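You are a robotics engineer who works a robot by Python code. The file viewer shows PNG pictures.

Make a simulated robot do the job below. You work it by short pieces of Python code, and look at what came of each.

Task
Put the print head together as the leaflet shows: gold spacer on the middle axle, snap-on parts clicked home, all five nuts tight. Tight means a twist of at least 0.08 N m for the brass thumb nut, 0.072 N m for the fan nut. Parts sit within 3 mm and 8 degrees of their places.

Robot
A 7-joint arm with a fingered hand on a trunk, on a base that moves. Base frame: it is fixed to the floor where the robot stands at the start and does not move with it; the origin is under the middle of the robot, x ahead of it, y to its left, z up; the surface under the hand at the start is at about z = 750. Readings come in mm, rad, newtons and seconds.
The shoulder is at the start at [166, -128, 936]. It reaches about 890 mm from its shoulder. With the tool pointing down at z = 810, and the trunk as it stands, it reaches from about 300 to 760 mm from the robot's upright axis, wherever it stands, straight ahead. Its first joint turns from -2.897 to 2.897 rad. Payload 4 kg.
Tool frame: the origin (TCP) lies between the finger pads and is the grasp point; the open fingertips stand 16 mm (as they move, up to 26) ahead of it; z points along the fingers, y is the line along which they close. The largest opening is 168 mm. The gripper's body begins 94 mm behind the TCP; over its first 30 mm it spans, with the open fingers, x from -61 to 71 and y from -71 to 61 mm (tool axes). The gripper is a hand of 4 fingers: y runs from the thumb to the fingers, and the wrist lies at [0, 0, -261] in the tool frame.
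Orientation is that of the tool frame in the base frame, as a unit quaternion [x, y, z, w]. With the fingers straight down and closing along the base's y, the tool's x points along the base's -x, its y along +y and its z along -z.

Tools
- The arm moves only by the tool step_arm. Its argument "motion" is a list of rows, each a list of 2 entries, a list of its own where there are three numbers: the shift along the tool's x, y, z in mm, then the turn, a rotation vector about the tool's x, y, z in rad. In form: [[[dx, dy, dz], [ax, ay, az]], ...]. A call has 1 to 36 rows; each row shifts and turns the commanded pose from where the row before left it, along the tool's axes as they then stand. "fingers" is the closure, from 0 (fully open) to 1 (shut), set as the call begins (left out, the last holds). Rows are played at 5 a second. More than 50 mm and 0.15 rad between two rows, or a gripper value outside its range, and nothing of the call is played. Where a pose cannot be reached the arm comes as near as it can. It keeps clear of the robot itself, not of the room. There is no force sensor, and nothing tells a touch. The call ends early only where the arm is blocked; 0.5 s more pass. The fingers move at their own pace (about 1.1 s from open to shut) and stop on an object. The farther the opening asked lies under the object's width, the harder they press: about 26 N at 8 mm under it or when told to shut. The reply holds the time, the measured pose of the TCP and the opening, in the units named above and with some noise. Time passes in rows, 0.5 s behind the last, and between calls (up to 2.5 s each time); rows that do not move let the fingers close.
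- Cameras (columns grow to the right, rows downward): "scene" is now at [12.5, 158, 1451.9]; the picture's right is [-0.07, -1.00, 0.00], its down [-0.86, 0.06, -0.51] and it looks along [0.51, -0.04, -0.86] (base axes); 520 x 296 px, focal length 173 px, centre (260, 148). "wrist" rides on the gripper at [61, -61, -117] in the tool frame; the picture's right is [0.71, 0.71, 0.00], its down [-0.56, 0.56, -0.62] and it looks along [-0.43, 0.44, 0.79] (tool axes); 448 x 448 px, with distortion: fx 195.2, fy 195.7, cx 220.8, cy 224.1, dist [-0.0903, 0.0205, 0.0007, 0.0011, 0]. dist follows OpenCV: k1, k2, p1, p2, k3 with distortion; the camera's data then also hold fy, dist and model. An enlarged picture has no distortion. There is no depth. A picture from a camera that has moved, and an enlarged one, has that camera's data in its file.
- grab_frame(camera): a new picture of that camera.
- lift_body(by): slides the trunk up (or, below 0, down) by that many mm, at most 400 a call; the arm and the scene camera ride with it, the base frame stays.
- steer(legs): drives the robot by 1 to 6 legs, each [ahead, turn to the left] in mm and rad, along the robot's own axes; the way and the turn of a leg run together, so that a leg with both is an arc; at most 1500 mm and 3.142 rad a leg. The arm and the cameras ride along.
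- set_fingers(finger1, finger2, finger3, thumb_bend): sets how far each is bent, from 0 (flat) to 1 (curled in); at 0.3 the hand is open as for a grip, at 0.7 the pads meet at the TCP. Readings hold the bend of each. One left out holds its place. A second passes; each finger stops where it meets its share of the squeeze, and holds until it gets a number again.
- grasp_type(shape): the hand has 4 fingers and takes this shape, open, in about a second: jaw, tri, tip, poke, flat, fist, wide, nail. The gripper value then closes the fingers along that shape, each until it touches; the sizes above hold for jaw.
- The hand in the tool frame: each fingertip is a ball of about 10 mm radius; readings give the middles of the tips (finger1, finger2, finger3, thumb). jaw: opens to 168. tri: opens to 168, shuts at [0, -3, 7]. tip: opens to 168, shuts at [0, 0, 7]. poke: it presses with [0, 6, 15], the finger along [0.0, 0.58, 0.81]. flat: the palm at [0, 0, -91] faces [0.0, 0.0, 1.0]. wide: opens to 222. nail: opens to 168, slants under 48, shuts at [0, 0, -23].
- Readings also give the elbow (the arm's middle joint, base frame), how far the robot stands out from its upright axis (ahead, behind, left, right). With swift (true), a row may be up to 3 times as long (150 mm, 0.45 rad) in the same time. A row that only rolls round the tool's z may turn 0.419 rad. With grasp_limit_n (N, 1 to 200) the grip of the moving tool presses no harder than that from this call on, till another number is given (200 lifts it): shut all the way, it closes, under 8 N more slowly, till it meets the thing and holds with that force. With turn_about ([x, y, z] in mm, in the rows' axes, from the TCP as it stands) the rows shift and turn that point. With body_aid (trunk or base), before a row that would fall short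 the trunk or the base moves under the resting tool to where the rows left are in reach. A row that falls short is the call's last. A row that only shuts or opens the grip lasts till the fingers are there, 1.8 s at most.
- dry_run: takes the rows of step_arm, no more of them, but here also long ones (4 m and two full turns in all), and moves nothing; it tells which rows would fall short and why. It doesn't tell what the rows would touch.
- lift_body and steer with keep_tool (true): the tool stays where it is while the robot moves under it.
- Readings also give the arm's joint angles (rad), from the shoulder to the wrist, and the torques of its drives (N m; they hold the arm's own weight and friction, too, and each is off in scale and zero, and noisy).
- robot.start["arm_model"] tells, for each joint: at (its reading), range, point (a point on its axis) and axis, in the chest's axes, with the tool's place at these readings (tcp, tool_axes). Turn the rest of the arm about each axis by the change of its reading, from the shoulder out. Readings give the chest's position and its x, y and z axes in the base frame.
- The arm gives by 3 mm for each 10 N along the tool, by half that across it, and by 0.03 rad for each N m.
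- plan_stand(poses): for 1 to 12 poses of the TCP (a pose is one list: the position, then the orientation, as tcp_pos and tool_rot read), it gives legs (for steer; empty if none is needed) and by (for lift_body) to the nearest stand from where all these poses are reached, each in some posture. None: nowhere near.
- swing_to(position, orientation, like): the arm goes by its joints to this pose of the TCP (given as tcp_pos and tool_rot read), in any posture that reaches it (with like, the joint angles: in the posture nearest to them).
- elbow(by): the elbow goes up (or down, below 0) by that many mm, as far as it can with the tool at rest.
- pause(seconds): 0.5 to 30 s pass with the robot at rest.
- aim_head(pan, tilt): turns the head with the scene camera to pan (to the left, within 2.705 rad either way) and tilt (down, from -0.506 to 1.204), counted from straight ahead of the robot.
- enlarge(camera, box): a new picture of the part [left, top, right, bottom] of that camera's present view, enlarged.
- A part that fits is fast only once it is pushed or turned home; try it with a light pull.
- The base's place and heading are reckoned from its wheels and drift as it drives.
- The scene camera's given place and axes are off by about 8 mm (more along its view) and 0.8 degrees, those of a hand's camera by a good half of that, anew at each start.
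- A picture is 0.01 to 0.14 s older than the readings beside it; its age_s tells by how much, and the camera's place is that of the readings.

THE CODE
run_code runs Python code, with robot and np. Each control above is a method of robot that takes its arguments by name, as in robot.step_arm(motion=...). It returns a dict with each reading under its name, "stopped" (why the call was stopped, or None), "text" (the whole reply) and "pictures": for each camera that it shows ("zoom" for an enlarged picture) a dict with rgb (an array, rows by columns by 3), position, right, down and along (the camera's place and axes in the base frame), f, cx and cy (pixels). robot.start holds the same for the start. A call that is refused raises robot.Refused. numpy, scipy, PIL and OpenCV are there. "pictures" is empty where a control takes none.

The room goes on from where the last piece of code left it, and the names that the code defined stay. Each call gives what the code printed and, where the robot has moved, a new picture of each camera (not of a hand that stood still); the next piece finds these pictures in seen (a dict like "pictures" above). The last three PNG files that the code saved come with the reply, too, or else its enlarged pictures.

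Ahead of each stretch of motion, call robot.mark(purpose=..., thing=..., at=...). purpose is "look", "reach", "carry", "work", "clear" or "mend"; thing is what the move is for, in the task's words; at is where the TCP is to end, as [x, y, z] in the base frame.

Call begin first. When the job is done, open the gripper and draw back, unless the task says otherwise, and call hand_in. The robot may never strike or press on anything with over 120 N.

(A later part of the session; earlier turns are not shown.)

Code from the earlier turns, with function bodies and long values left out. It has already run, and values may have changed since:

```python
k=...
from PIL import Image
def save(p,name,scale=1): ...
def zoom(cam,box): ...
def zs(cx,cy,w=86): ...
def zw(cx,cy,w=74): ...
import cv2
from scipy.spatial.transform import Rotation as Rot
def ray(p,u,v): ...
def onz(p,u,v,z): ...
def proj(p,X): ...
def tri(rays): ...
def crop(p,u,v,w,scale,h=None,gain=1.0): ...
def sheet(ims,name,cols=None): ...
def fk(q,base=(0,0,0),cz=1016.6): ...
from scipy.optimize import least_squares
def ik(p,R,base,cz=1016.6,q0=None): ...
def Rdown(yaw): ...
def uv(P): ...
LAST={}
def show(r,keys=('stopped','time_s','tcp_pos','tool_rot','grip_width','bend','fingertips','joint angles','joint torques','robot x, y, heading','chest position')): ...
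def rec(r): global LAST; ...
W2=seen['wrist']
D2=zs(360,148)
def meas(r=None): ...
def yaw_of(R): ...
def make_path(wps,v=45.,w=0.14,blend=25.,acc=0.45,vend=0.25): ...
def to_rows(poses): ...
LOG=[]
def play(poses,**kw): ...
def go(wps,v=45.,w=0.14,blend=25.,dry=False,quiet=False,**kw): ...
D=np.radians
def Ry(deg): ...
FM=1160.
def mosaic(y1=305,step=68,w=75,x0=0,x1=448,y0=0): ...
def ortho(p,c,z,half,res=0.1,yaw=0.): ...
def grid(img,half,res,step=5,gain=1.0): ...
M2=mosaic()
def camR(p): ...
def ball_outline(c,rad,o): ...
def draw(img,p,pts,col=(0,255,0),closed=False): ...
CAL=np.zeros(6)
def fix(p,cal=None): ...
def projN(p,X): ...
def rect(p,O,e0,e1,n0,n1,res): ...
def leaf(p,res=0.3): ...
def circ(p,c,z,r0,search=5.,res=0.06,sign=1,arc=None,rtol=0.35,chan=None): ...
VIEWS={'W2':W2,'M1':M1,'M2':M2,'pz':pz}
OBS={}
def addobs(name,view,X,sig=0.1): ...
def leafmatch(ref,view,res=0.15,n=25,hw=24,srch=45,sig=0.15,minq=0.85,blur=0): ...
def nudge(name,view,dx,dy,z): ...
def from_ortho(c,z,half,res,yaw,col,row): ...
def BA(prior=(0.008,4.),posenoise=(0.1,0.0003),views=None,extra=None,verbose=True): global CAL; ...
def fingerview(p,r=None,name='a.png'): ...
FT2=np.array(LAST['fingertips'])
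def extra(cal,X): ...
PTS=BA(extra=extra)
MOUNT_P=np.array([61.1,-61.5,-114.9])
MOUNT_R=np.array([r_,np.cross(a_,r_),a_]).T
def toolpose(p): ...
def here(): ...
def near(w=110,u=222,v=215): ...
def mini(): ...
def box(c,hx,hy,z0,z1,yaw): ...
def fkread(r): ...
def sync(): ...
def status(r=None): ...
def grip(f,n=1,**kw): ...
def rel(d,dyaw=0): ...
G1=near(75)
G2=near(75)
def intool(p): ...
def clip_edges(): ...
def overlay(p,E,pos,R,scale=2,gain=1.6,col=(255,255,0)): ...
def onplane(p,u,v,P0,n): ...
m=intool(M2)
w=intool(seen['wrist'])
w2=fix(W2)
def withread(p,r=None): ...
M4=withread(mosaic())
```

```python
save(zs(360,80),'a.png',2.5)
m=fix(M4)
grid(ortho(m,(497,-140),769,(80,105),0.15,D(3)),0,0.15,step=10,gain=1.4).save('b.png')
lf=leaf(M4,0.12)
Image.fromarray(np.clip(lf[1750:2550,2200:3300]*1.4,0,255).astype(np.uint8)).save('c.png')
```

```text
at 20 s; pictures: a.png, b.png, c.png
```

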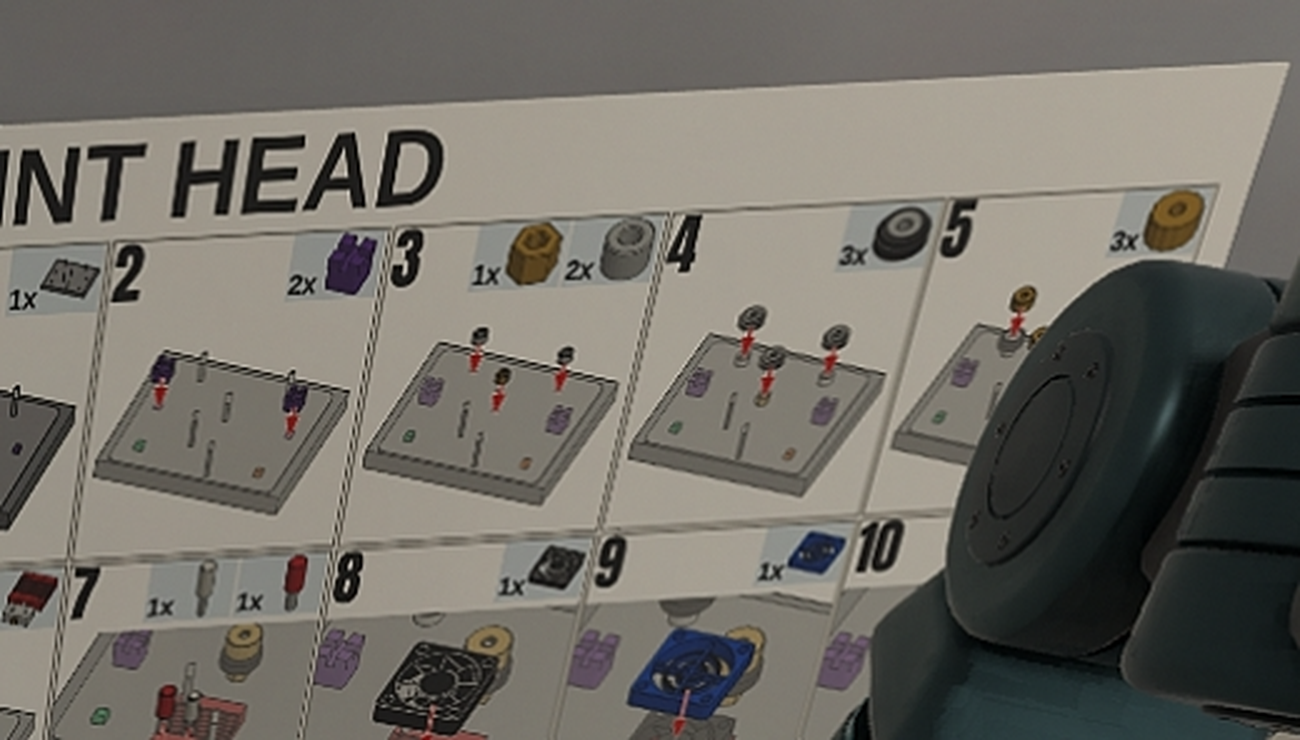

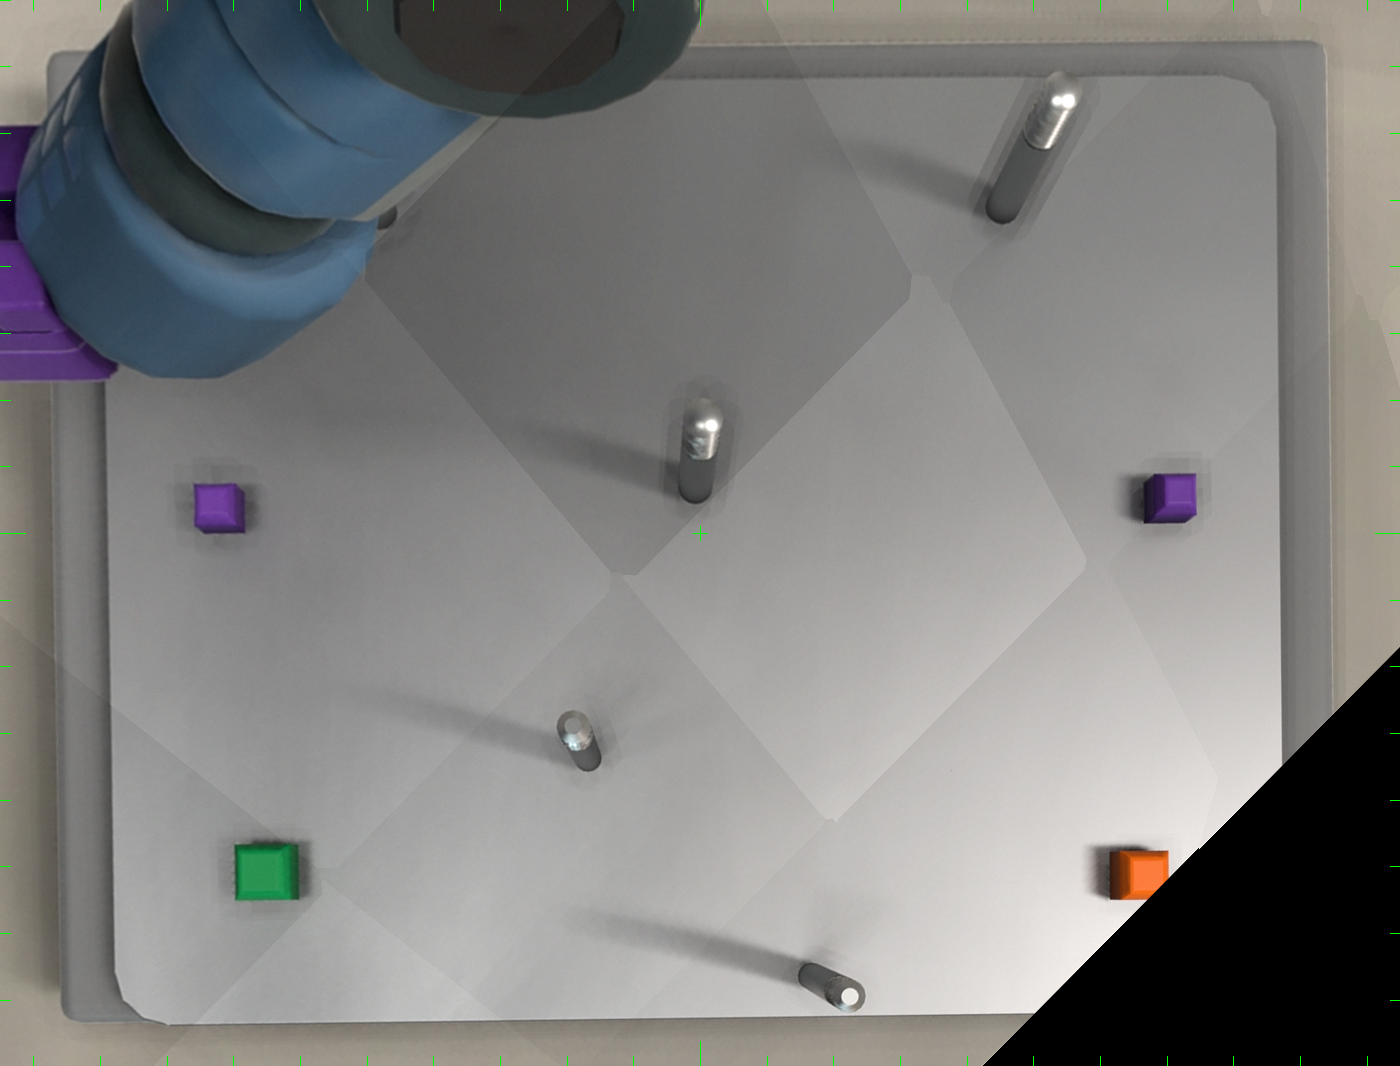

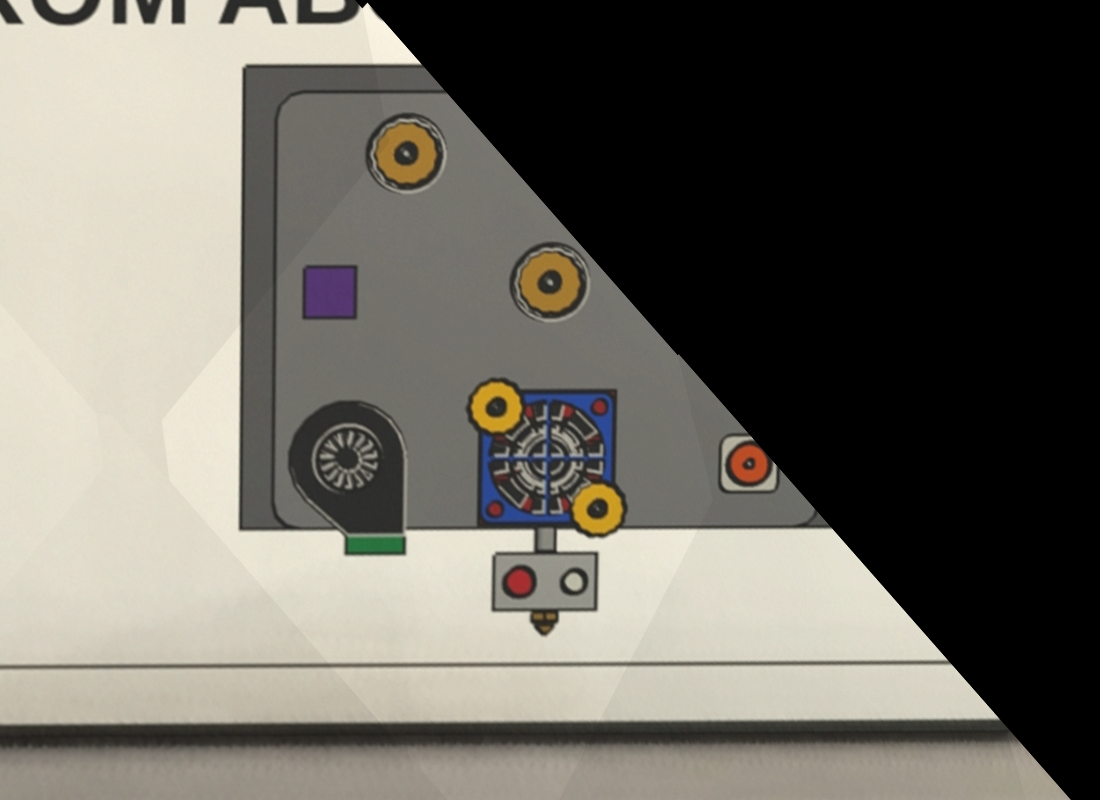

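```python
src=r'''
from scipy.spatial import ConvexHull
FL=np.diag([-1.,1,-1])
def Rz(a): return Rot.from_euler('z',a).as_matrix()
def mosaic(y1=305,step=None,w=75,x0=0,x1=448,y0=0):
    step=step or w-8
    Wd,Hd=3100,2200;cx,cy=1550.,1550.
    out=np.zeros((Hd,Wd,3),np.uint8);best=np.full((Hd,Wd),1e9,np.float32)
    xs=np.linspace(x0+w/2,x1-w/2,int(np.ceil((x1-x0-w)/step-1e-6))+1);ys=np.linspace(y0+w/2,y1-w/2,int(np.ceil((y1-y0-w)/step-1e-6))+1)
    yy,xx=np.mgrid[0:448,0:448].astype(np.float32);cen=np.maximum(abs(xx-223.5),abs(yy-223.5))
    T=[]
    for y in ys:
        for x in xs:
            p=zw(x,y,w); k=FM/p['f']
            M=np.array([[k,0,cx-k*p['cx']],[0,k,cy-k*p['cy']]])
            a=np.floor(M@[0,0,1]).astype(int).clip(0,[Wd-1,Hd-1]);b=np.ceil(M@[448,448,1]).astype(int).clip(1,[Wd,Hd])
            if (b-a).min()<2: continue
            M[:,2]-=a; sz=tuple(int(t) for t in b-a)
            im=cv2.warpAffine(p['rgb'],M,sz,flags=cv2.INTER_CUBIC,borderMode=cv2.BORDER_REPLICATE).astype(np.float32)
            c=cv2.warpAffine(cen,M,sz,borderValue=1e9)
            sl=(slice(a[1],b[1]),slice(a[0],b[0])); ov=(c<222)&(best[sl]<222)
            if ov.sum()>500: im*=np.clip(np.median((out[sl][ov].astype(np.float32)+3)/(im[ov]+3),axis=0),0.6,1.6)
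            m=c<best[sl]
            out[sl][m]=np.clip(im[m],0,255);best[sl][m]=c[m]
    q={k:p[k] for k in('position','right','down','along')};q.update(rgb=out,f=FM,cx=cx,cy=cy)
    return prep(q)
def prep(p,r=None):
    """average the two noisy pose sources"""
    r=r or LAST;p=dict(p);p['read']=meas(r);p['ft']=np.array(r['fingertips'])
    p['raw']=p.get('raw') or {k:np.array(p[k],float) for k in('position','right','down','along')}
    return reprior(p)
def reprior(p):
    t,R=toolpose(p['raw'])
    if 'read' in p:
        t=(t+p['read'][0])/2;R=Rot.from_matrix([R,p['read'][1]]).mean().as_matrix()
    Rc=R@MOUNT_R;p['given']=dict(position=t+R@MOUNT_P,right=Rc[:,0],down=Rc[:,1],along=Rc[:,2])
    return fix(p)
def vfix(p,d=None):
    d=p.get('d',np.zeros(6)) if d is None else d
    return fix(p,CAL+d)
def tool_of(p):
    """true tool pose of a view whose camera pose has been fitted"""
    q=vfix(p);m=intool(p);Rm=FL@camR(m);R=camR(q)@Rm.T
    return q['position']-R@(FL@m['position']),R
def hand_free(p,X,held=None,pad=2.):
    """mask: points not hidden by the hand"""
    if 'ft' not in p: return np.ones(len(X),bool)
    m=intool(p);Xc=(X-p['position'])@camR(p);Xt=Xc@camR(m).T+m['position'];o=m['position']
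    d=Xt-o;L=np.linalg.norm(d,axis=1);d/=L[:,None];ok=Xc[:,1]/Xc[:,2]<0.36
    balls=[]
    for f in p['ft']:
        f=FL@f;r=np.hypot(f[0],f[1]);e=np.array([f[0],f[1],0])/r
        kr=np.interp(r,[10,24,45,98,124],[52,56,62,78,83]);kz=np.interp(r,[10,98,124],[48,50,55]);K=e*kr+[0,0,kz];B=e*42+[0,0,105]
        for t in np.linspace(0,1,9): balls.append((f+(K-f)*t,14+2*t*t));balls.append((K+(B-K)*t,15))
    if held is not None: balls+=held
    for c,r in balls:
        t=d@(c-o);ok&=~((np.linalg.norm(o+d*t[:,None]-c,axis=1)<r+pad)&(t<L))
    return ok
def seg(a,b,n,w=1.,vis=True):
    a=np.array(a,float);b=np.array(b,float);t=(np.arange(n)+.5)/n
    return a+t[:,None]*(b-a),np.tile((b-a)/np.linalg.norm(b-a),(n,1)),np.full(n,w*vis)
def arc(c,r,t0,t1,n,w=1.):
    t=t0+(t1-t0)*(np.arange(n)+.5)/n
    return np.array(c)+r*np.stack([np.cos(t),np.sin(t),0*t],1),np.stack([-np.sin(t),np.cos(t),0*t],1),np.full(n,w)
def cylsil(c,r,z0,z1,cam,n=6,w=1.):
    az=np.arctan2(cam[1]-c[1],cam[0]-c[0]);ds=np.hypot(cam[1]-c[1],cam[0]-c[0]);h=np.arccos(min(r/max(ds,1e-6),0.999))
    return [seg((c[0]+r*np.cos(az+s*h),c[1]+r*np.sin(az+s*h),z0),(c[0]+r*np.cos(az+s*h),c[1]+r*np.sin(az+s*h),z1),n,w*(ds>4*r)) for s in(-1,1)]
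def neararc(c,r,cam,n=8,w=1.,span=1.3,far=False):
    az=np.arctan2(cam[1]-c[1],cam[0]-c[0])+np.pi*far
    return arc(c,r,az-span,az+span,n,w)
def boxsil(c,hx,hy,z0,z1,cam,n=4,w=1.,trim=0.75,top=False,vert=True,base=True):
    """outline of an axis-aligned box seen from cam: near base edges, far top edges, outer uprights"""
    out=[];facing={}
    for ax,s in [(0,1),(0,-1),(1,1),(1,-1)]:
        h=(hx,hy);fa=s*(cam[ax]-c[ax])>h[ax];facing[ax,s]=fa
        a=np.array([c[0],c[1],0.]);a[ax]+=s*h[ax];b=a.copy();a[1-ax]-=h[1-ax]*trim;b[1-ax]+=h[1-ax]*trim
        out.append(seg(a+[0,0,z0],b+[0,0,z0],n,w,fa and base));out.append(seg(a+[0,0,z1],b+[0,0,z1],n,w,(not fa) or top))
    if vert:
        for sx in(-1,1):
            for sy in(-1,1):
                out.append(seg((c[0]+sx*hx,c[1]+sy*hy,z0+.15*(z1-z0)),(c[0]+sx*hx,c[1]+sy*hy,z1-.15*(z1-z0)),2,w*.5,facing[0,sx]!=facing[1,sy]))
    return out
def cat(E): return tuple(np.concatenate([e[i] for e in E]) for i in range(3))
def measure_edges(p,X,T,srch,thr=0.02,sig=1.3):
    q,z=projN(p,X);q2,_=projN(p,X+0.05*T);t=q2-q;fs=np.linalg.norm(t,axis=1);t/=fs[:,None]+1e-12;n=np.stack([-t[:,1],t[:,0]],1)
    sp=np.clip(srch*p['f']/z,2.5,60);K=int(np.ceil(sp.max()))+4;s=np.arange(-K,K+.01,0.5)
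    prof=0;valid=np.ones(len(X),bool)
    for k in(-3,-1.5,0,1.5,3):
        P=q[:,None]+n[:,None]*s[None,:,None]+t[:,None]*k
        v=cv2.remap(p['rgb'],P[...,0].astype(np.float32),P[...,1].astype(np.float32),cv2.INTER_LINEAR).astype(np.float32)
        valid&=~((v.sum(2)==0)&(abs(s)[None]<=sp[:,None]+3)).any(1);prof=prof+v/5
    from scipy.ndimage import gaussian_filter1d
    g=np.linalg.norm(gaussian_filter1d(prof,sig*2,axis=1,order=1),axis=2)*2/(prof.mean((1,2))[:,None]+20)
    pk=np.zeros_like(g,bool);pk[:,1:-1]=(g[:,1:-1]>=g[:,:-2])&(g[:,1:-1]>g[:,2:])
    sc=g*np.exp(-0.5*(s[None]/sp[:,None]/0.8)**2)*pk*(abs(s)[None]<=sp[:,None]);m=sc.argmax(1).clip(1,len(s)-2);i=np.arange(len(X))
    a,b,c=g[i,m-1],g[i,m],g[i,m+1];off=s[m]+0.25*(a-c)/np.minimum(a-2*b+c,-1e-9)
    ok=valid&(sc.max(1)>0)&(b>thr)&(z>20)&(fs>0.15*0.05*p['f']/z)
    return q+n*off[:,None],n,ok,np.minimum(1,b/(3*thr))*z/p['f'],z/p['f']
def world_edges(model,P,p):
    R=Rot.from_euler('xyz',[P.get('rx',0),P.get('ry',0),P['yaw']]).as_matrix();t=np.array([P['x'],P['y'],P['z']])
    X,T,w=cat(model(P,R.T@(p['position']-t)))
    return X@R.T+t,T@R.T,w
def fit(model,P,free,views,fitview=False,srchs=(2.,1.,.5),held=None,mask=True,sig=0.12,pn=(0.0012,0.5),thr=0.02,verbose=True,fitcal=None):
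    """free: {name: prior sd}. fitview: also fit each view's pose against its prior"""
    global CAL
    P=dict(P);P0=dict(P);keys=list(free);nk=len(keys);nv=len(views)
    ds=np.array([v.get('d',np.zeros(6)) for v in views]);cal=CAL.copy();cal0=CAL.copy()
    def cam(v,d,cal): return fix(v,cal+d) if 'given' in v and not v.get('tool') else v
    for srch in srchs:
        Ms=[]
        for v,d in zip(views,ds):
            p=cam(v,d,cal);X,T,w=world_edges(model,P,p);e,n,ok,wt,mm=measure_edges(p,X,T,srch,thr)
            ok&=w>0
            if mask: ok&=hand_free(p,X,v.get('held',held))
            Ms.append((ok,e[ok],n[ok],(w*wt)[ok],mm[ok],w>0))
        def unpack(x):
            Q=dict(P);Q.update(zip(keys,x[:nk]));d=x[nk:nk+6*nv].reshape(-1,6) if fitview else ds
            return Q,d,(x[-6:] if fitcal is not None else cal)
        def f(x,raw=False):
            Q,d,c=unpack(x);out=[];pri=[[(Q[k]-P0[k])/free[k] for k in keys]]
            for v,dd,(ok,e,n,w,mm,_) in zip(views,d,Ms):
                p=cam(v,dd,c);X=world_edges(model,Q,p)[0][ok]
                r=((projN(p,X)[0]-e)*n).sum(1)
                if raw: out.append(r*mm);continue
                r=r*w/sig;k=max(1.,srch*1.5);out.append(np.sign(r)*k*np.sqrt(np.log1p((r/k)**2)))
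                if fitview: pri+=[dd[:3]/pn[0],dd[3:]/pn[1]]
            if raw: return out
            if fitcal is not None: pri.append(fitcal(c))
            return np.concatenate(out+pri)
        x0=np.array([P[k] for k in keys],float);xs=[1e-3 if k in('yaw','rx','ry') else .1 for k in keys]
        if fitview: x0=np.r_[x0,ds.ravel()];xs+=([1e-3]*3+[.1]*3)*nv
        if fitcal is not None: x0=np.r_[x0,cal];xs+=[1e-3]*3+[.1]*3
        s=least_squares(f,x0,x_scale=xs,max_nfev=15);P,ds,cal=unpack(s.x)
    sd=np.sqrt(np.diag(np.linalg.pinv(s.jac.T@s.jac)))
    for i,(v,r,m) in enumerate(zip(views,f(s.x,True),Ms)):
        if fitview: v['d']=ds[i].copy()
        v['dbg']=(m[1],r)
        if verbose: print('  view',i,'edges %d/%d'%(len(r),m[5].sum()),'inl',(abs(r)<.2).sum(),'mad %.3f'%(np.median(abs(r)) if len(r) else -1),*(('d',(ds[i,:3]*1000).round(1),ds[i,3:].round(2),'sd',sd[nk+6*i+3:nk+6*i+6].round(2)) if fitview else ()))
    if fitcal is not None: CAL=cal.copy();print('  CAL',np.degrees(CAL[:3]),CAL[3:],'sd',np.degrees(sd[-6:-3]),sd[-3:])
    if verbose and keys: print('  ',' '.join('%s=%.2f(%.2f)'%((k,)+((np.degrees(P[k]),np.degrees(e)) if k in('yaw','rx','ry') else (P[k],e))) for k,e in zip(keys,sd)))
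    return P
def dbg(model,P,v,scale=None,gain=1.5,size=1000,pad=40):
    p=vfix(v) if 'given' in v and not v.get('tool') else v
    X,T,w=world_edges(model,P,p);q,z=projN(p,X[w>0]);H,Wd=p['rgb'].shape[:2];q=q[(z>20)&(q>0).all(1)&(q<[Wd,H]).all(1)]
    a=np.maximum(q.min(0)-pad,0).astype(int);b=np.minimum(q.max(0)+pad,[Wd,H]).astype(int);scale=scale or size/max(b-a)
    img=cv2.resize(np.clip(p['rgb'][a[1]:b[1],a[0]:b[0]]*gain,0,255).astype(np.uint8),None,fx=scale,fy=scale,interpolation=cv2.INTER_CUBIC if scale>1 else cv2.INTER_AREA)
    for u in (q-a+.5)*scale-.5: cv2.circle(img,tuple(np.round(u*16).astype(int)),20,(255,255,0),-1,cv2.LINE_AA,4)
    if 'dbg' in v:
        for u,r in zip((v['dbg'][0]-a+.5)*scale-.5,v['dbg'][1]): cv2.circle(img,tuple(np.round(u*16).astype(int)),20,(0,255,0) if abs(r)<.2 else (255,0,0),-1,cv2.LINE_AA,4)
    return Image.fromarray(img)
def toolview(p):
    q=intool(p);q['tool']=True;q.pop('d',None);return q
'''
open('lib.py','w').write(src);exec(src)
PL=dict(x=502.,y=-140.,z=777.,yaw=D(3.6),aLa=40,aLb=45,aRa=40,aRb=-45,sBa=-39,sBb=16,sFa=-71,sFb=-16,cLa=-2.8,cLb=68.2,cRa=-2.8,cRb=-68.2,ga=-55,gb=62.2,oa=-56.7,ob=-63.2,
  ra=2.4,rs=1.9,ch=3.1,cz=3.5,gx=4,gy=4.5,gz=3.5,oh=3.5,oz=3.5,eL=85,eR=-84.3,eB=59,eF=-76.9,ha=27,hs=36,rta=1.3,rts=1.15)
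ON=set()   # places that are covered by parts
def plate(P,cam):
    E=[]
    for n,c,r,h in [('aM',(0,0),P['ra'],16),('aL',(P['aLa'],P['aLb']),P['ra'],16),('aR',(P['aRa'],P['aRb']),P['ra'],16),('sB',(P['sBa'],P['sBb']),P['rs'],25),('sF',(P['sFa'],P['sFb']),P['rs'],25)]:
        if n not in ON: E+=cylsil(c,r,1,h,cam,n=8);E.append(neararc((c[0],c[1],0),r,cam,6))
    for n,c,hx,hy,z in [('cL',(P['cLa'],P['cLb']),P['ch'],P['ch'],P['cz']),('cR',(P['cRa'],P['cRb']),P['ch'],P['ch'],P['cz']),('g',(P['ga'],P['gb']),P['gx'],P['gy'],P['gz']),('o',(P['oa'],P['ob']),P['oh'],P['oh'],P['oz'])]:
        if n not in ON: E+=boxsil(c,hx,hy,0,z,cam,n=5,vert=False)
    E+=[seg((-66,P['eL'],0),(48,P['eL'],0),25,.6),seg((-66,P['eR'],0),(48,P['eR'],0),25,.6),seg((P['eB'],-74,0),(P['eB'],74,0),30,.6),seg((P['eF'],-74,0),(P['eF'],74,0),30,.6)]
    return E
M4=reprior(M4);VIEWS['M4']=M4
m=M4;k=0.963;zc=m['position'][2];PL['z']=zc-k*(zc-769)
PL['x'],PL['y']=onz(m,*proj(fix(dict(M4,given=M4['raw'])),from_ortho((497,-140),769,0,1,D(3),0,0)+Rz(D(3))@[7+.5,0.75+.5,0]),PL['z'])[:2];print(PL['x'],PL['y'],PL['z'])
M4['held']=[(np.array([2,0,-12.]),14)]
PL=fit(plate,PL,dict(x=3,y=3,z=3,yaw=.02),[M4],srchs=(1.5,1.))
geo={k:1. for k in 'aLa aLb aRa aRb cLa cLb cRa cRb ga gb oa ob ch cz gx gy gz oh oz eL eR eB eF'.split()};geo.update(ra=.3,rs=.3,sBa=.1,sBb=.1,sFa=.1,sFb=.1)
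PL=fit(plate,PL,dict(x=3,y=3,z=3,yaw=.02,**geo),[M4],srchs=(1.,.6,.4))
dbg(plate,PL,M4,size=1500).save('a.png')
```

```text
Traceback (most recent call last):
  File "code34", line 166, in <module>
    M4=reprior(M4);VIEWS['M4']=M4
KeyError: 'raw'
at 20 s; pictures: none, as the robot has not moved
```

```python
for nm,l in zip(('M1','M2','M3'),LOG):
    v=VIEWS[nm];v['raw']={k:np.array((v.get('given') or v)[k]) for k in('position','right','down','along')};v['read']=l[3]
M4['raw']={k:np.array(M4[k]) for k in('position','right','down','along')}
M4=reprior(M4);VIEWS['M4']=M4
m=M4;k=0.963;zc=m['position'][2];PL['z']=zc-k*(zc-769)
PL['x'],PL['y']=onz(m,*proj(fix(dict(M4,given=M4['raw'])),from_ortho((497,-140),769,0,1,D(3),0,0)+Rz(D(3))@[7+.5,0.75+.5,0]),PL['z'])[:2];print(PL['x'],PL['y'],PL['z'])
M4['held']=[(np.array([2,0,-12.]),14)]
PL=fit(plate,PL,dict(x=3,y=3,z=3,yaw=.02),[M4],srchs=(1.5,1.))
geo={k:1. for k in 'aLa aLb aRa aRb cLa cLb cRa cRb ga gb oa ob ch cz gx gy gz oh oz eL eR eB eF'.split()};geo.update(ra=.3,rs=.3,sBa=.1,sBb=.1,sFa=.1,sFb=.1)
PL=fit(plate,PL,dict(x=3,y=3,z=3,yaw=.02,**geo),[M4],srchs=(1.,.6,.4))
dbg(plate,PL,M4,size=1500).save('a.png')
```

```text
501.19075005103736 -139.15012596493582 776.7563250470832
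  view 0 edges 221/300 inl 168 mad 0.097
   x=501.49(0.02) y=-139.18(0.02) z=775.33(0.05) yaw=3.64(0.01)
  view 0 edges 220/300 inl 217 mad 0.025
   x=501.50(0.08) y=-139.28(0.03) z=775.42(0.32) yaw=3.67(0.04) aLa=40.00(1.00) aLb=45.00(1.00) aRa=39.99(0.13) aRb=-44.91(0.09) cLa=-2.83(0.13) cLb=68.38(0.16) cRa=-2.96(0.13) cRb=-67.97(0.17) ga=-54.85(0.10) gb=62.24(0.19) oa=-56.63(0.10) ob=-63.11(0.13) ch=3.07(0.11) cz=3.64(0.67) gx=4.22(0.05) gy=4.11(0.15) gz=3.46(0.98) oh=3.82(0.06) oz=2.54(0.37) eL=85.09(0.15) eR=-84.53(0.15) eB=58.91(0.16) eF=-76.82(0.10) ra=2.44(0.02) rs=1.95(0.03) sBa=-39.02(0.07) sBb=16.04(0.07) sFa=-70.99(0.09) sFb=-15.95(0.07)
at 20 s; pictures: a.png
```

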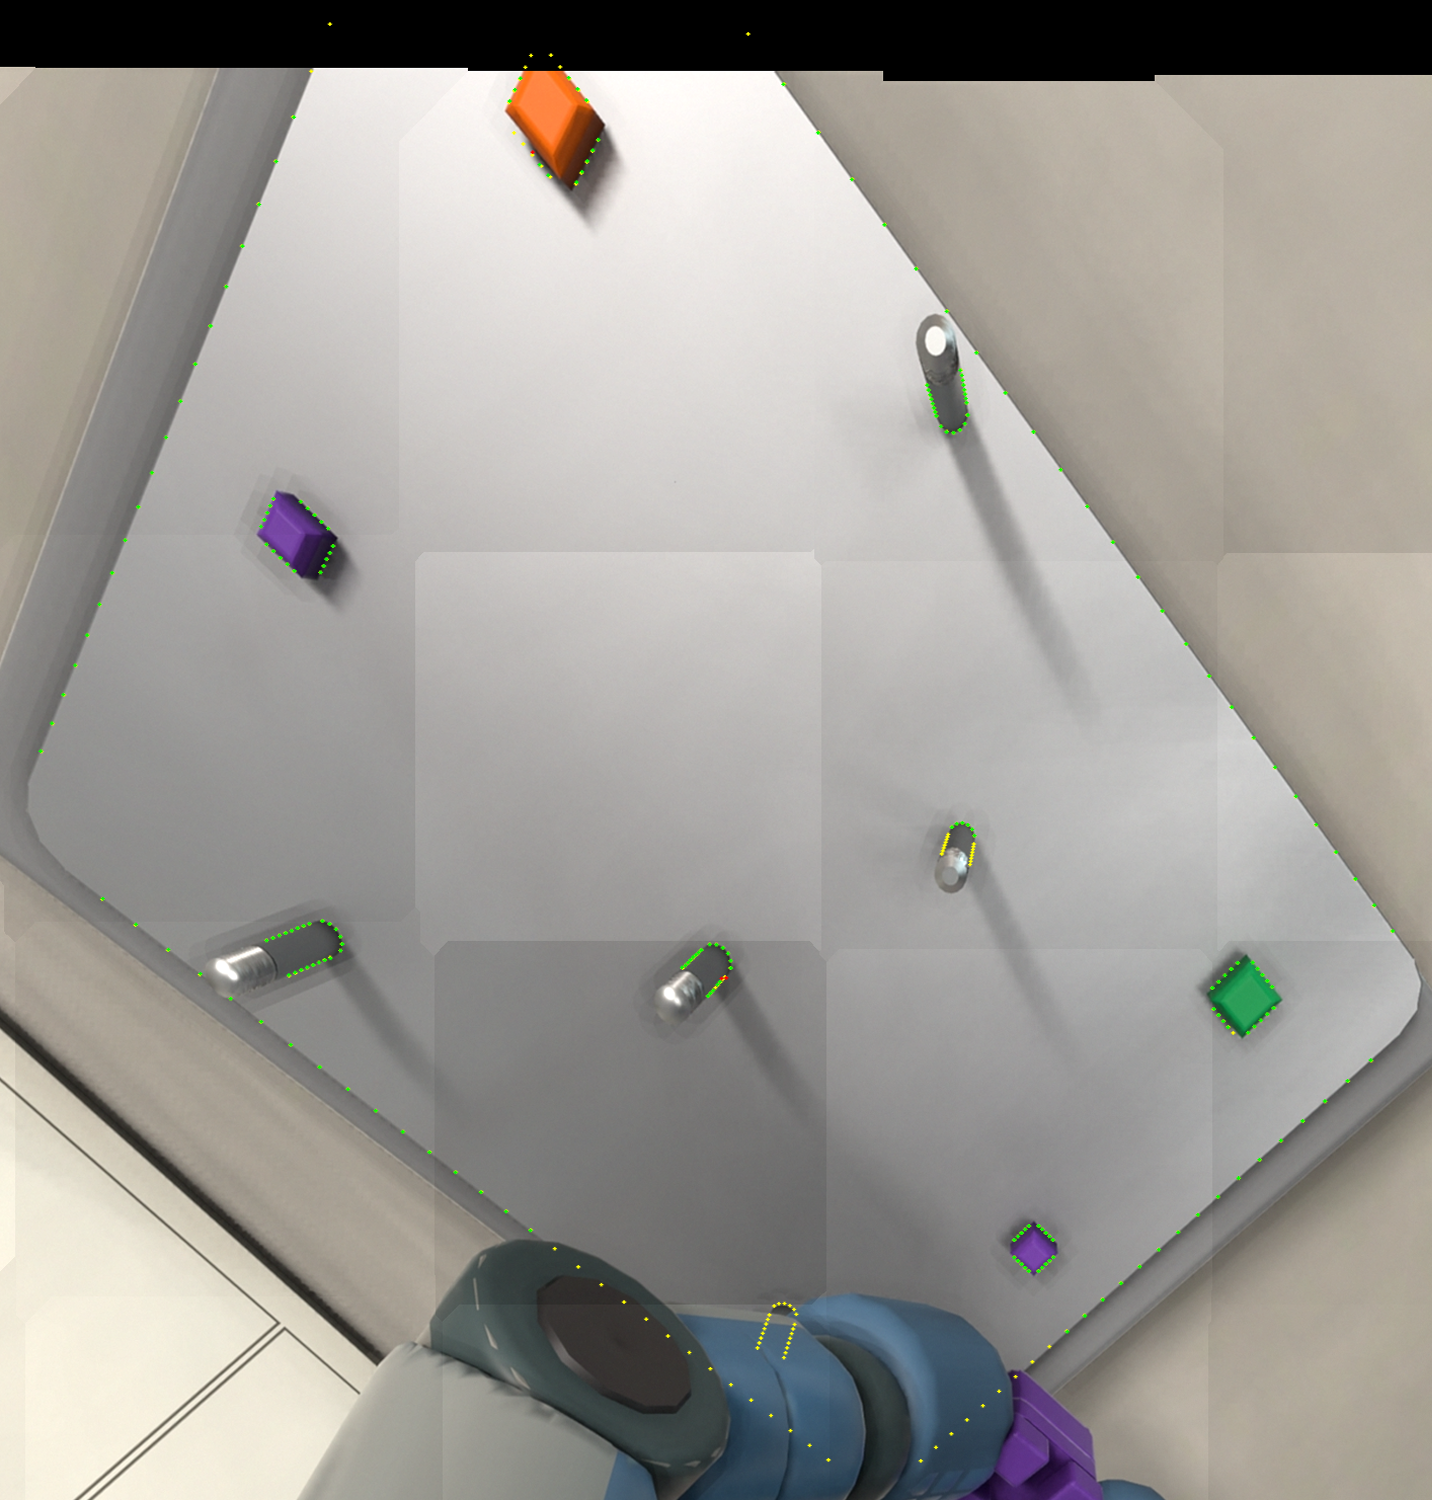

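```python
for nm in('M1','M2','M3'): VIEWS[nm]=reprior(VIEWS[nm])
M1,M2,M3=[VIEWS[n] for n in('M1','M2','M3')]
OBS['clip1']['M3']=(projN(fix(dict(M3,given=M3['raw'])),from_ortho(PTS['clip1'],PTS['clip1'][2],15,.06,D(33.3),243,269))[0],1.0)
del OBS['gh1']['M3']
X,r,rms,im1=circ(fix(M4),PTS['gh1'],PTS['gh1'][2],2.3,search=4);print(X,r);addobs('gh1','M4',X,0.15)
X,r,rms,im2=circ(fix(M4),PTS['spacer1'],PTS['spacer1'][2],6.1,search=4,sign=-1);print(X,r);
leafmatch('M1','M4',minq=0.8,blur=1.5)
sheet([im1,im2],'a.png')
def extra(cal,X):
    p=fix(dict(M2,given=dict(position=MOUNT_P,right=MOUNT_R[:,0],down=MOUNT_R[:,1],along=MOUNT_R[:,2])),cal)
    a=projN(p,FT2[1])[0]-[1150+820/1.5,1100+710/1.5];b=projN(p,FT2[3])[0]-[1150+420/1.5,1100+360/1.5]
    return np.r_[a/10,b/10]
PTS=BA(extra=extra,posenoise=(0.45,0.0012))
for n in PTS:
    if not n.startswith('L_'): print(n,PTS[n])
def clipm(P,cam):
    h=P['h'];E=boxsil((0,0),h,h,-P['H'],0,cam,n=8,vert=False,trim=0.7)[0::2]
    for sx in(-1,1):
        for sy in(-1,1):
            c=(sx*(h+P['g'])/2,sy*(h+P['g'])/2);E+=boxsil(c,(h-P['g'])/2,(h-P['g'])/2,-5,0,cam,n=4,vert=False,base=False,trim=0.65)
    return E
c=PTS['clip1'];CL=dict(x=c[0],y=c[1],z=c[2],yaw=D(33.3),h=8,g=2,H=15)
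for v in(M1,M2,M3): v.pop('ft',None)
CL=fit(clipm,CL,dict(x=1,y=1,z=1,yaw=.02,h=.3,g=.3,H=1),[M1,M2,M3],fitview=True,srchs=(1,.6,.4))
sheet([dbg(clipm,CL,v,size=500) for v in(M1,M2,M3)],'b.png')
```

```text
[477.481  80.651 753.969] 1.942224613877114
[518.864  82.834 755.253] 6.135170712045489
M1 M4 16 median shift [ 0.15  -4.146]
CAL [-0.131  0.21  -0.375] [-3.592  3.498  3.021] sd [0.132 0.228 0.179] [1.052 0.981 2.645] rms 1.258230712492761 40
   W2 23 [-0.781  1.146 -0.439] [0.19  0.208 0.344]
   M1 40 [0.237 0.989 0.278] [-0.271 -0.445  0.429]
   M2 21 [-0.208 -0.673 -1.595] [ 0.309 -0.127 -0.241]
   pz 1 [ 0.324 -0.256 -0.057] [-0.091 -0.109 -0.022]
   M3 5 [ 0.003 -1.209 -0.589] [-0.095  0.321  0.27 ]
   M4 17 [0.368 0.177 3.489] [-0.021  0.145 -1.091]
ynut2 [569.215  66.801 756.357]
spacer1 [521.492  86.323 754.521]
gh1 [476.04   84.277 752.355]
wheel1 [565.207  12.849 755.296]
clip1 [594.233 175.701 761.918]
  view 0 edges 48/48 inl 48 mad 0.021 d [ 0.3 -0.2 -0. ] [-0.15 -0.22  0.12] sd [0.36 0.36 0.45]
  view 1 edges 43/48 inl 43 mad 0.019 d [ 0.2 -0.1 -0.2] [ 0.19  0.07 -0.4 ] sd [0.33 0.33 0.4 ]
  view 2 edges 48/48 inl 48 mad 0.025 d [-0.3 -0.4 -0.3] [-0.04  0.15  0.21] sd [0.32 0.33 0.39]
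   x=594.41(0.32) y=175.95(0.47) z=761.66(0.73) yaw=33.64(0.15) h=8.04(0.05) g=2.06(0.05) H=15.56(0.31)
at 20 s; pictures: a.png, b.png
```

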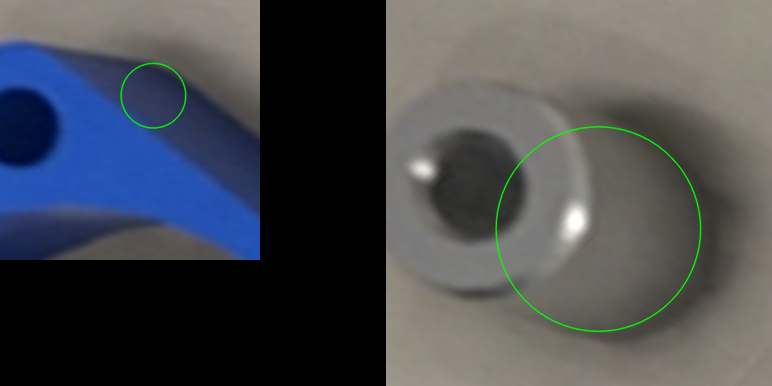

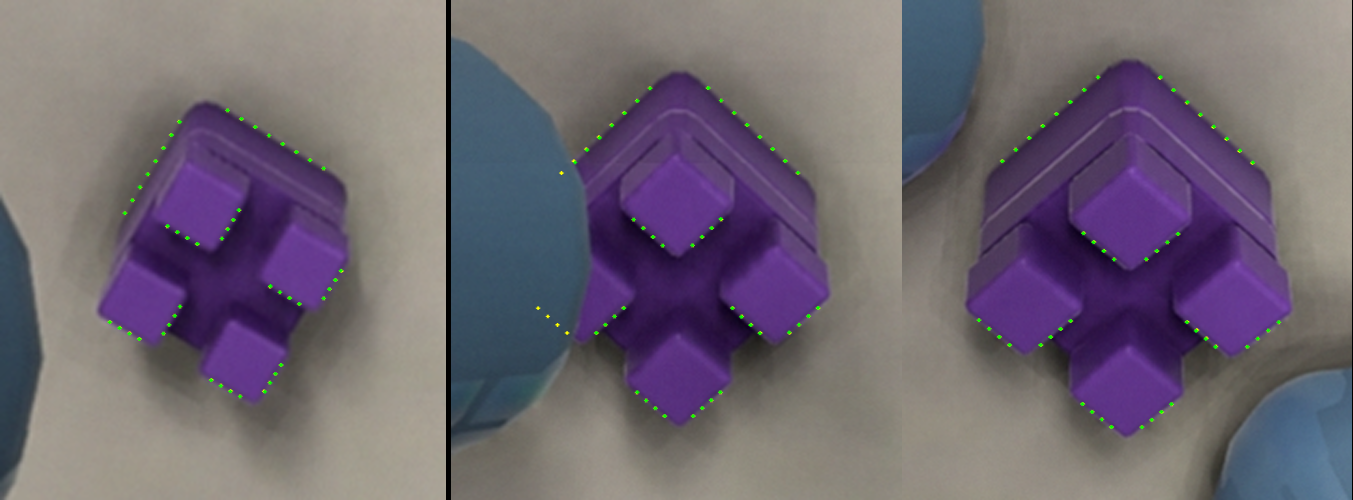

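```python
CAL=np.r_[np.radians([-0.349,-0.007,-0.574]),[-3.45,2.977,-1.158]]
X,r,rms,im1=circ(fix(M4),(475.6,88.6),753.969,2.35,search=1.5);print(X,r);addobs('gh1','M4',X,0.15)
X,r,rms,im2=circ(fix(M4),(521.2,90.1),755.253,6.1,search=1.5,sign=-1);print(X,r);addobs('spacer1','M4',X,0.2)
sheet([im1,im2],'a.png')
PTS=BA(extra=extra,posenoise=(0.45,0.0012))
for n in PTS:
    if not n.startswith('L_'): print(n,PTS[n])
PTS=BA(extra=None,posenoise=(0.45,0.0012))
for n in PTS:
    if not n.startswith('L_'): print(n,PTS[n])
fingerview(M4,name='b.png')
```

```text
[475.579  88.719 753.969] 2.2889154281199033
[521.209  89.412 755.253] 6.157383593603631
CAL [ 0.035  0.136 -0.072] [-3.042  3.913  4.485] sd [0.117 0.217 0.165] [0.965 0.965 2.667] rms 0.3111924199133429 40
   W2 23 [-1.158  0.785 -0.12 ] [0.203 0.366 0.222]
   M1 40 [ 0.113 -0.617  0.721] [-0.092 -0.203  0.336]
   M2 21 [ 0.246  1.053 -0.266] [ 0.118  0.105 -0.603]
   pz 1 [-0.006 -0.261 -0.056] [-0.093  0.002  0.001]
   M3 5 [-0.123 -0.372 -0.238] [0.108 0.21  0.009]
   M4 18 [ 0.87  -0.263 -0.028] [-0.111 -0.446  0.005]
ynut2 [568.234  67.736 756.739]
spacer1 [520.786  87.431 754.708]
gh1 [476.078  85.765 754.733]
wheel1 [564.051  13.77  754.984]
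clip1 [593.74  175.927 762.024]
CAL [ 0.108  0.105 -0.095] [-1.857  4.675  3.947] sd [0.136 0.25  0.166] [1.422 3.34  3.927] rms 0.30365260634686075 40
   W2 23 [-0.855  0.665 -0.054] [0.163 0.255 0.21 ]
   M1 40 [ 0.034 -0.632  0.746] [-0.099 -0.255  0.468]
   M2 21 [ 0.149  1.094 -0.277] [ 0.085  0.197 -0.513]
   pz 1 [ 0.318 -0.395 -0.087] [-0.141 -0.108 -0.022]
   M3 5 [-0.213 -0.372 -0.26 ] [0.065 0.305 0.039]
   M4 18 [ 0.578 -0.228 -0.075] [-0.096 -0.345 -0.148]
ynut2 [567.266  68.189 757.91 ]
spacer1 [519.895  87.852 755.837]
gh1 [475.261  86.188 755.86 ]
wheel1 [563.1    14.273 756.129]
clip1 [592.733 176.215 763.058]
at 20 s; pictures: a.png, b.png
```

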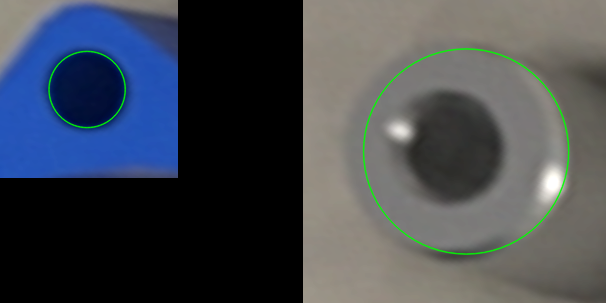

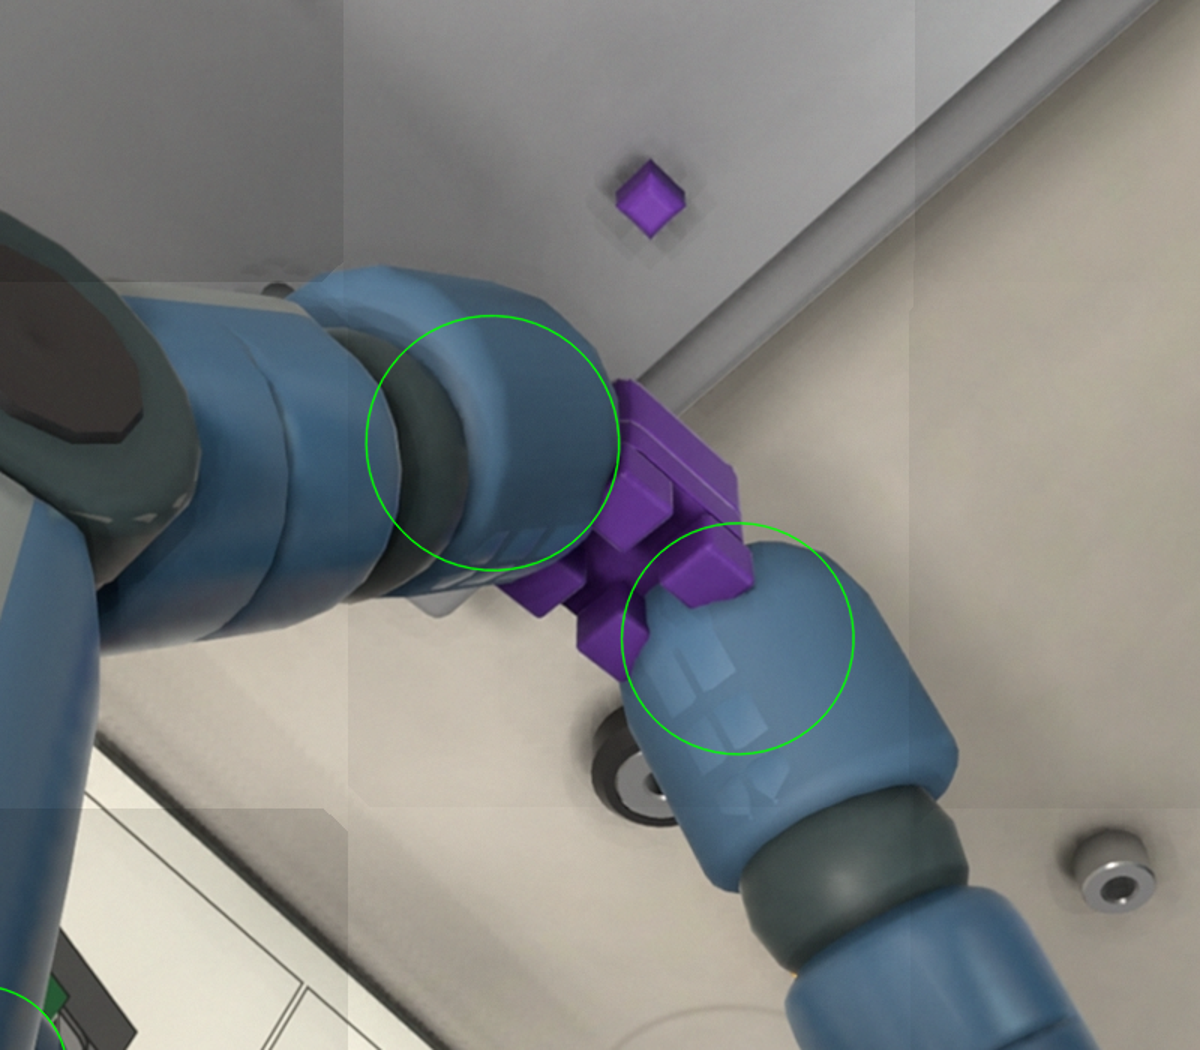

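```python
ex0=extra
def extra2(cal,X): return np.r_[ex0(cal,X)*0.6,(X['clip1'][2]-765.6)/0.7]
PTS=BA(extra=extra2,posenoise=(0.45,0.0012))
for n in PTS:
    if not n.startswith('L_'): print(n,PTS[n])
print('camera in tool (flipped)',intool(M4)['position'])
for v in(M1,M2,M3,M4): v.pop('d',None)
c=PTS['clip1'];CL=dict(x=c[0],y=c[1],z=c[2],yaw=D(33.3),h=8,g=2,H=15.5)
CL=fit(clipm,CL,dict(x=1,y=1,z=1,yaw=.02,h=.3,g=.3,H=1),[M1,M2,M3],fitview=True,srchs=(1,.6,.4))
print('clip in tool at M3',(lambda t,R:FL@R.T@(np.array([CL['x'],CL['y'],CL['z']])-t))(*tool_of(M3)))
def heldfit(model,P,v,free=None,srchs=(1.2,.6,.3),**kw):
    tv=toolview(v);P=fit(model,P,free or dict(x=3,y=3,z=3,yaw=.1,rx=.03,ry=.03),[tv],srchs=srchs,mask=False,**kw);return P,tv
def seed(v,px,z):
    return onz(intool(v),*px,z)
HC=dict(CL,rx=0,ry=0,yaw=0);s0=onz(intool(G2),*projN(fix(dict(intool(G2)),np.r_[np.radians([-0.349,-0.007,-0.574]),[-3.45,2.977,-1.158]]),np.array([2.1,-.1,-4.7]))[0],-3.);HC['x'],HC['y'],HC['z']=s0
ims=[]
for v in (G1,G2,M4):
    H_,tv=heldfit(clipm,HC,v);ims.append(dbg(clipm,H_,tv,size=500))
sheet(ims,'a.png')
PL=fit(plate,PL,dict(x=5,y=5,z=5,yaw=.02),[M4],srchs=(5,3,1.5,.6,.4))
```

```text
CAL [ 0.033 -0.002 -0.093] [-2.191  5.107  1.525] sd [0.122 0.198 0.165] [1.132 1.182 1.258] rms 0.31455997285180654 40
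   W2 23 [-1.083  0.687 -0.052] [0.162 0.314 0.258]
   M1 40 [ 0.149 -0.591  0.749] [-0.068 -0.239  0.406]
   M2 21 [ 0.239  1.168 -0.301] [ 0.154  0.174 -0.617]
   pz 1 [ 0.02  -0.462 -0.098] [-0.164 -0.007 -0.001]
   M3 5 [-0.225 -0.32  -0.333] [ 0.094  0.317 -0.024]
   M4 18 [ 0.761 -0.262  0.037] [-0.104 -0.433 -0.064]
ynut2 [567.507  67.065 759.937]
spacer1 [520.116  86.806 757.841]
gh1 [475.447  85.19  757.794]
wheel1 [563.294  13.071 758.01 ]
clip1 [593.07  175.077 765.424]
camera in tool (flipped) [-56.042 -59.536 116.84 ]
  view 0 edges 48/48 inl 48 mad 0.022 d [ 0.2 -0.3 -0. ] [-0.2  -0.22  0.27] sd [0.36 0.36 0.45]
  view 1 edges 43/48 inl 43 mad 0.021 d [ 0.2 -0.  -0.2] [ 0.23  0.09 -0.45] sd [0.33 0.33 0.4 ]
  view 2 edges 48/48 inl 48 mad 0.030 d [-0.3 -0.3 -0.3] [ 0.01  0.21 -0.03] sd [0.32 0.33 0.39]
   x=593.35(0.32) y=175.49(0.47) z=764.57(0.73) yaw=33.30(0.15) h=8.00(0.05) g=2.03(0.05) H=15.46(0.31)
clip in tool at M3 [ 0.637  0.907 -4.667]
  view 0 edges 38/48 inl 36 mad 0.028
   x=1.92(0.25) y=1.62(0.25) z=-4.25(0.49) yaw=-0.26(0.42) rx=-1.56(0.81) ry=1.10(0.41)
  view 0 edges 39/48 inl 37 mad 0.019
   x=1.98(0.24) y=1.60(0.24) z=-4.31(0.47) yaw=-0.53(0.42) rx=-1.99(0.79) ry=0.93(0.39)
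  view 0 edges 38/48 inl 35 mad 0.019
   x=2.22(0.24) y=1.48(0.24) z=-4.31(0.47) yaw=-0.57(0.39) rx=-1.85(0.72) ry=1.35(0.39)
  view 0 edges 220/300 inl 202 mad 0.049
   x=501.08(0.02) y=-136.65(0.01) z=774.20(0.04) yaw=3.32(0.01)
at 20 s; pictures: a.png
```

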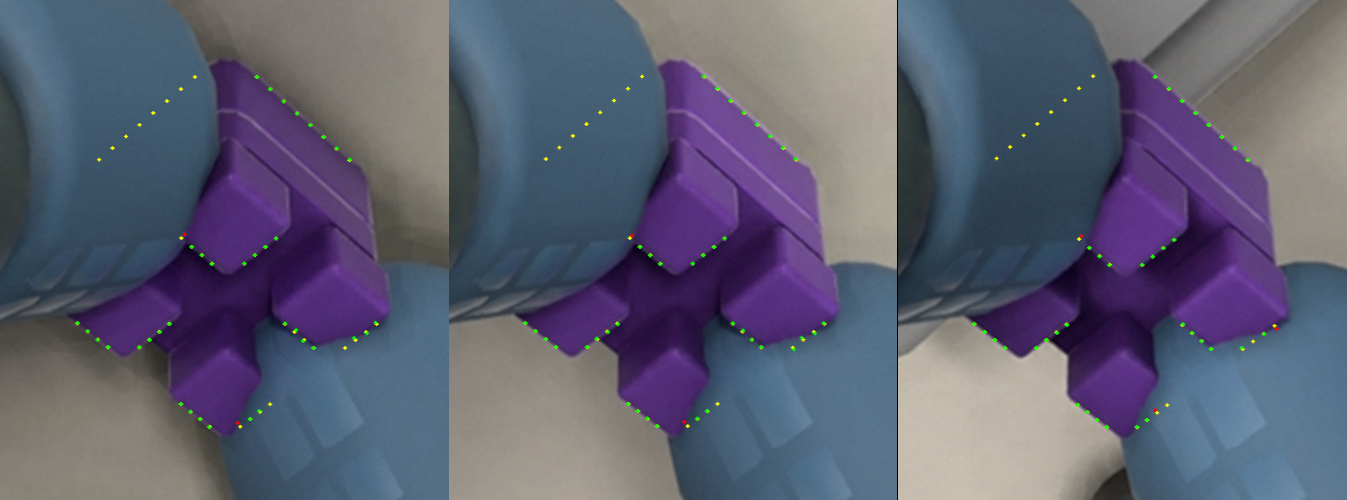

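```python
def pw(a,b,h=0.):
    return np.array([PL['x'],PL['y'],PL['z']])+Rz(PL['yaw'])@[a,b,h]
def pl(X): return Rz(PL['yaw']).T@(np.array(X)-[PL['x'],PL['y'],PL['z']])
def tcp_for(X,off,R): return np.array(X)-R@FL@np.array(off,float)
PL.update(cLa=-3,cLb=68,cRa=-3,cRb=-68,aRa=40,aRb=-45,sBa=-39,sBb=16,sFa=-71,sFb=-16)
OFF=np.array([1.8,1.35,-19.8]);Rt=Rdown(PL['yaw']+D(0.4))
sync()
go([(tcp_for(pw(-3,68,9),OFF,Rt),Rt)],v=25)
```

```text
t 21.4 tcp [493.4 -71.  804.3] err [ 1.  -0.6  1.3] roterr mrad [ 2. -6.  1.] yaw 3.8 w 13.8
   q [1.251, -0.89, 0.178, 2.295, -0.005, 0.665, -2.15] tau [-0.32, -0.25, -8.9, -4.14, 0.0, -0.16, -0.01] cz 1015.1 tips [-0.1, 14.0, 5.7] [-0.3, -14.2, 4.9]
at 21 s; pictures: scene, wrist
```

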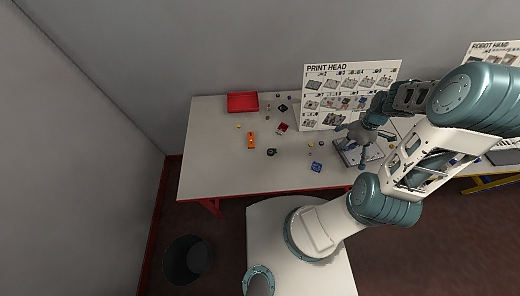

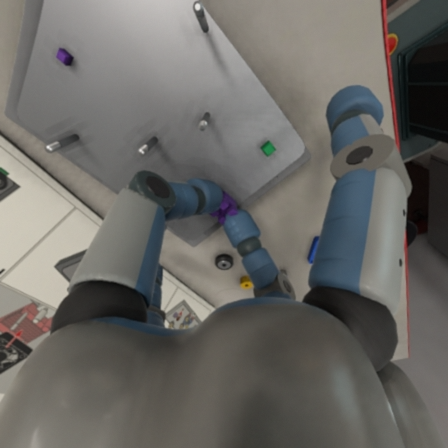

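```python
V5=mosaic(w=100,x1=330,y1=280);VIEWS['V5']=V5;V5['held']=[(np.array([2,0,-12.]),14)]
fit(plate,PL,{},[V5],fitview=True,srchs=(2.5,1.2,.6,.4),pn=(0.002,2))
geo2={k:v*0.5 for k,v in geo.items()}
PL2=fit(plate,PL,dict(x=3,y=3,z=3,yaw=.02,**geo2),[M4,V5],fitview=True,srchs=(.6,.4))
dbg(plate,PL2,V5,size=1300).save('a.png')
t,R=tool_of(V5);print(t,meas()[0])
```

```text
view 0 edges 188/300 inl 167 mad 0.057 d [-0.9 -3.6 -2.4] [ 2.4  -0.21  0.8 ] sd [0.11 0.15 0.08]
  view 0 edges 220/300 inl 214 mad 0.022 d [ 0.1 -0.6 -0.5] [-0.94 -0.04 -0.37] sd [0.36 0.36 0.36]
  view 1 edges 189/300 inl 180 mad 0.032 d [ 0.7 -1.7 -1.3] [0.97 0.05 0.38] sd [0.36 0.36 0.36]
   x=501.75(0.37) y=-137.59(0.38) z=774.43(0.39) yaw=3.34(0.06) aLa=40.00(0.50) aLb=45.00(0.50) aRa=39.82(0.09) aRb=-44.85(0.06) cLa=-2.85(0.08) cLb=68.30(0.09) cRa=-3.04(0.07) cRb=-67.96(0.09) ga=-54.96(0.06) gb=62.36(0.10) oa=-56.68(0.07) ob=-63.25(0.10) ch=3.02(0.05) cz=3.95(0.24) gx=4.04(0.03) gy=4.09(0.08) gz=3.73(0.43) oh=3.84(0.05) oz=2.46(0.30) eL=85.15(0.10) eR=-84.55(0.10) eB=58.60(0.12) eF=-76.88(0.06) ra=2.44(0.02) rs=1.97(0.02) sBa=-38.98(0.04) sBb=16.02(0.04) sFa=-71.00(0.04) sFb=-16.00(0.04)
[492.938 -70.282 804.569] [493.4 -71.  804.3]
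at 21 s; pictures: a.png
```

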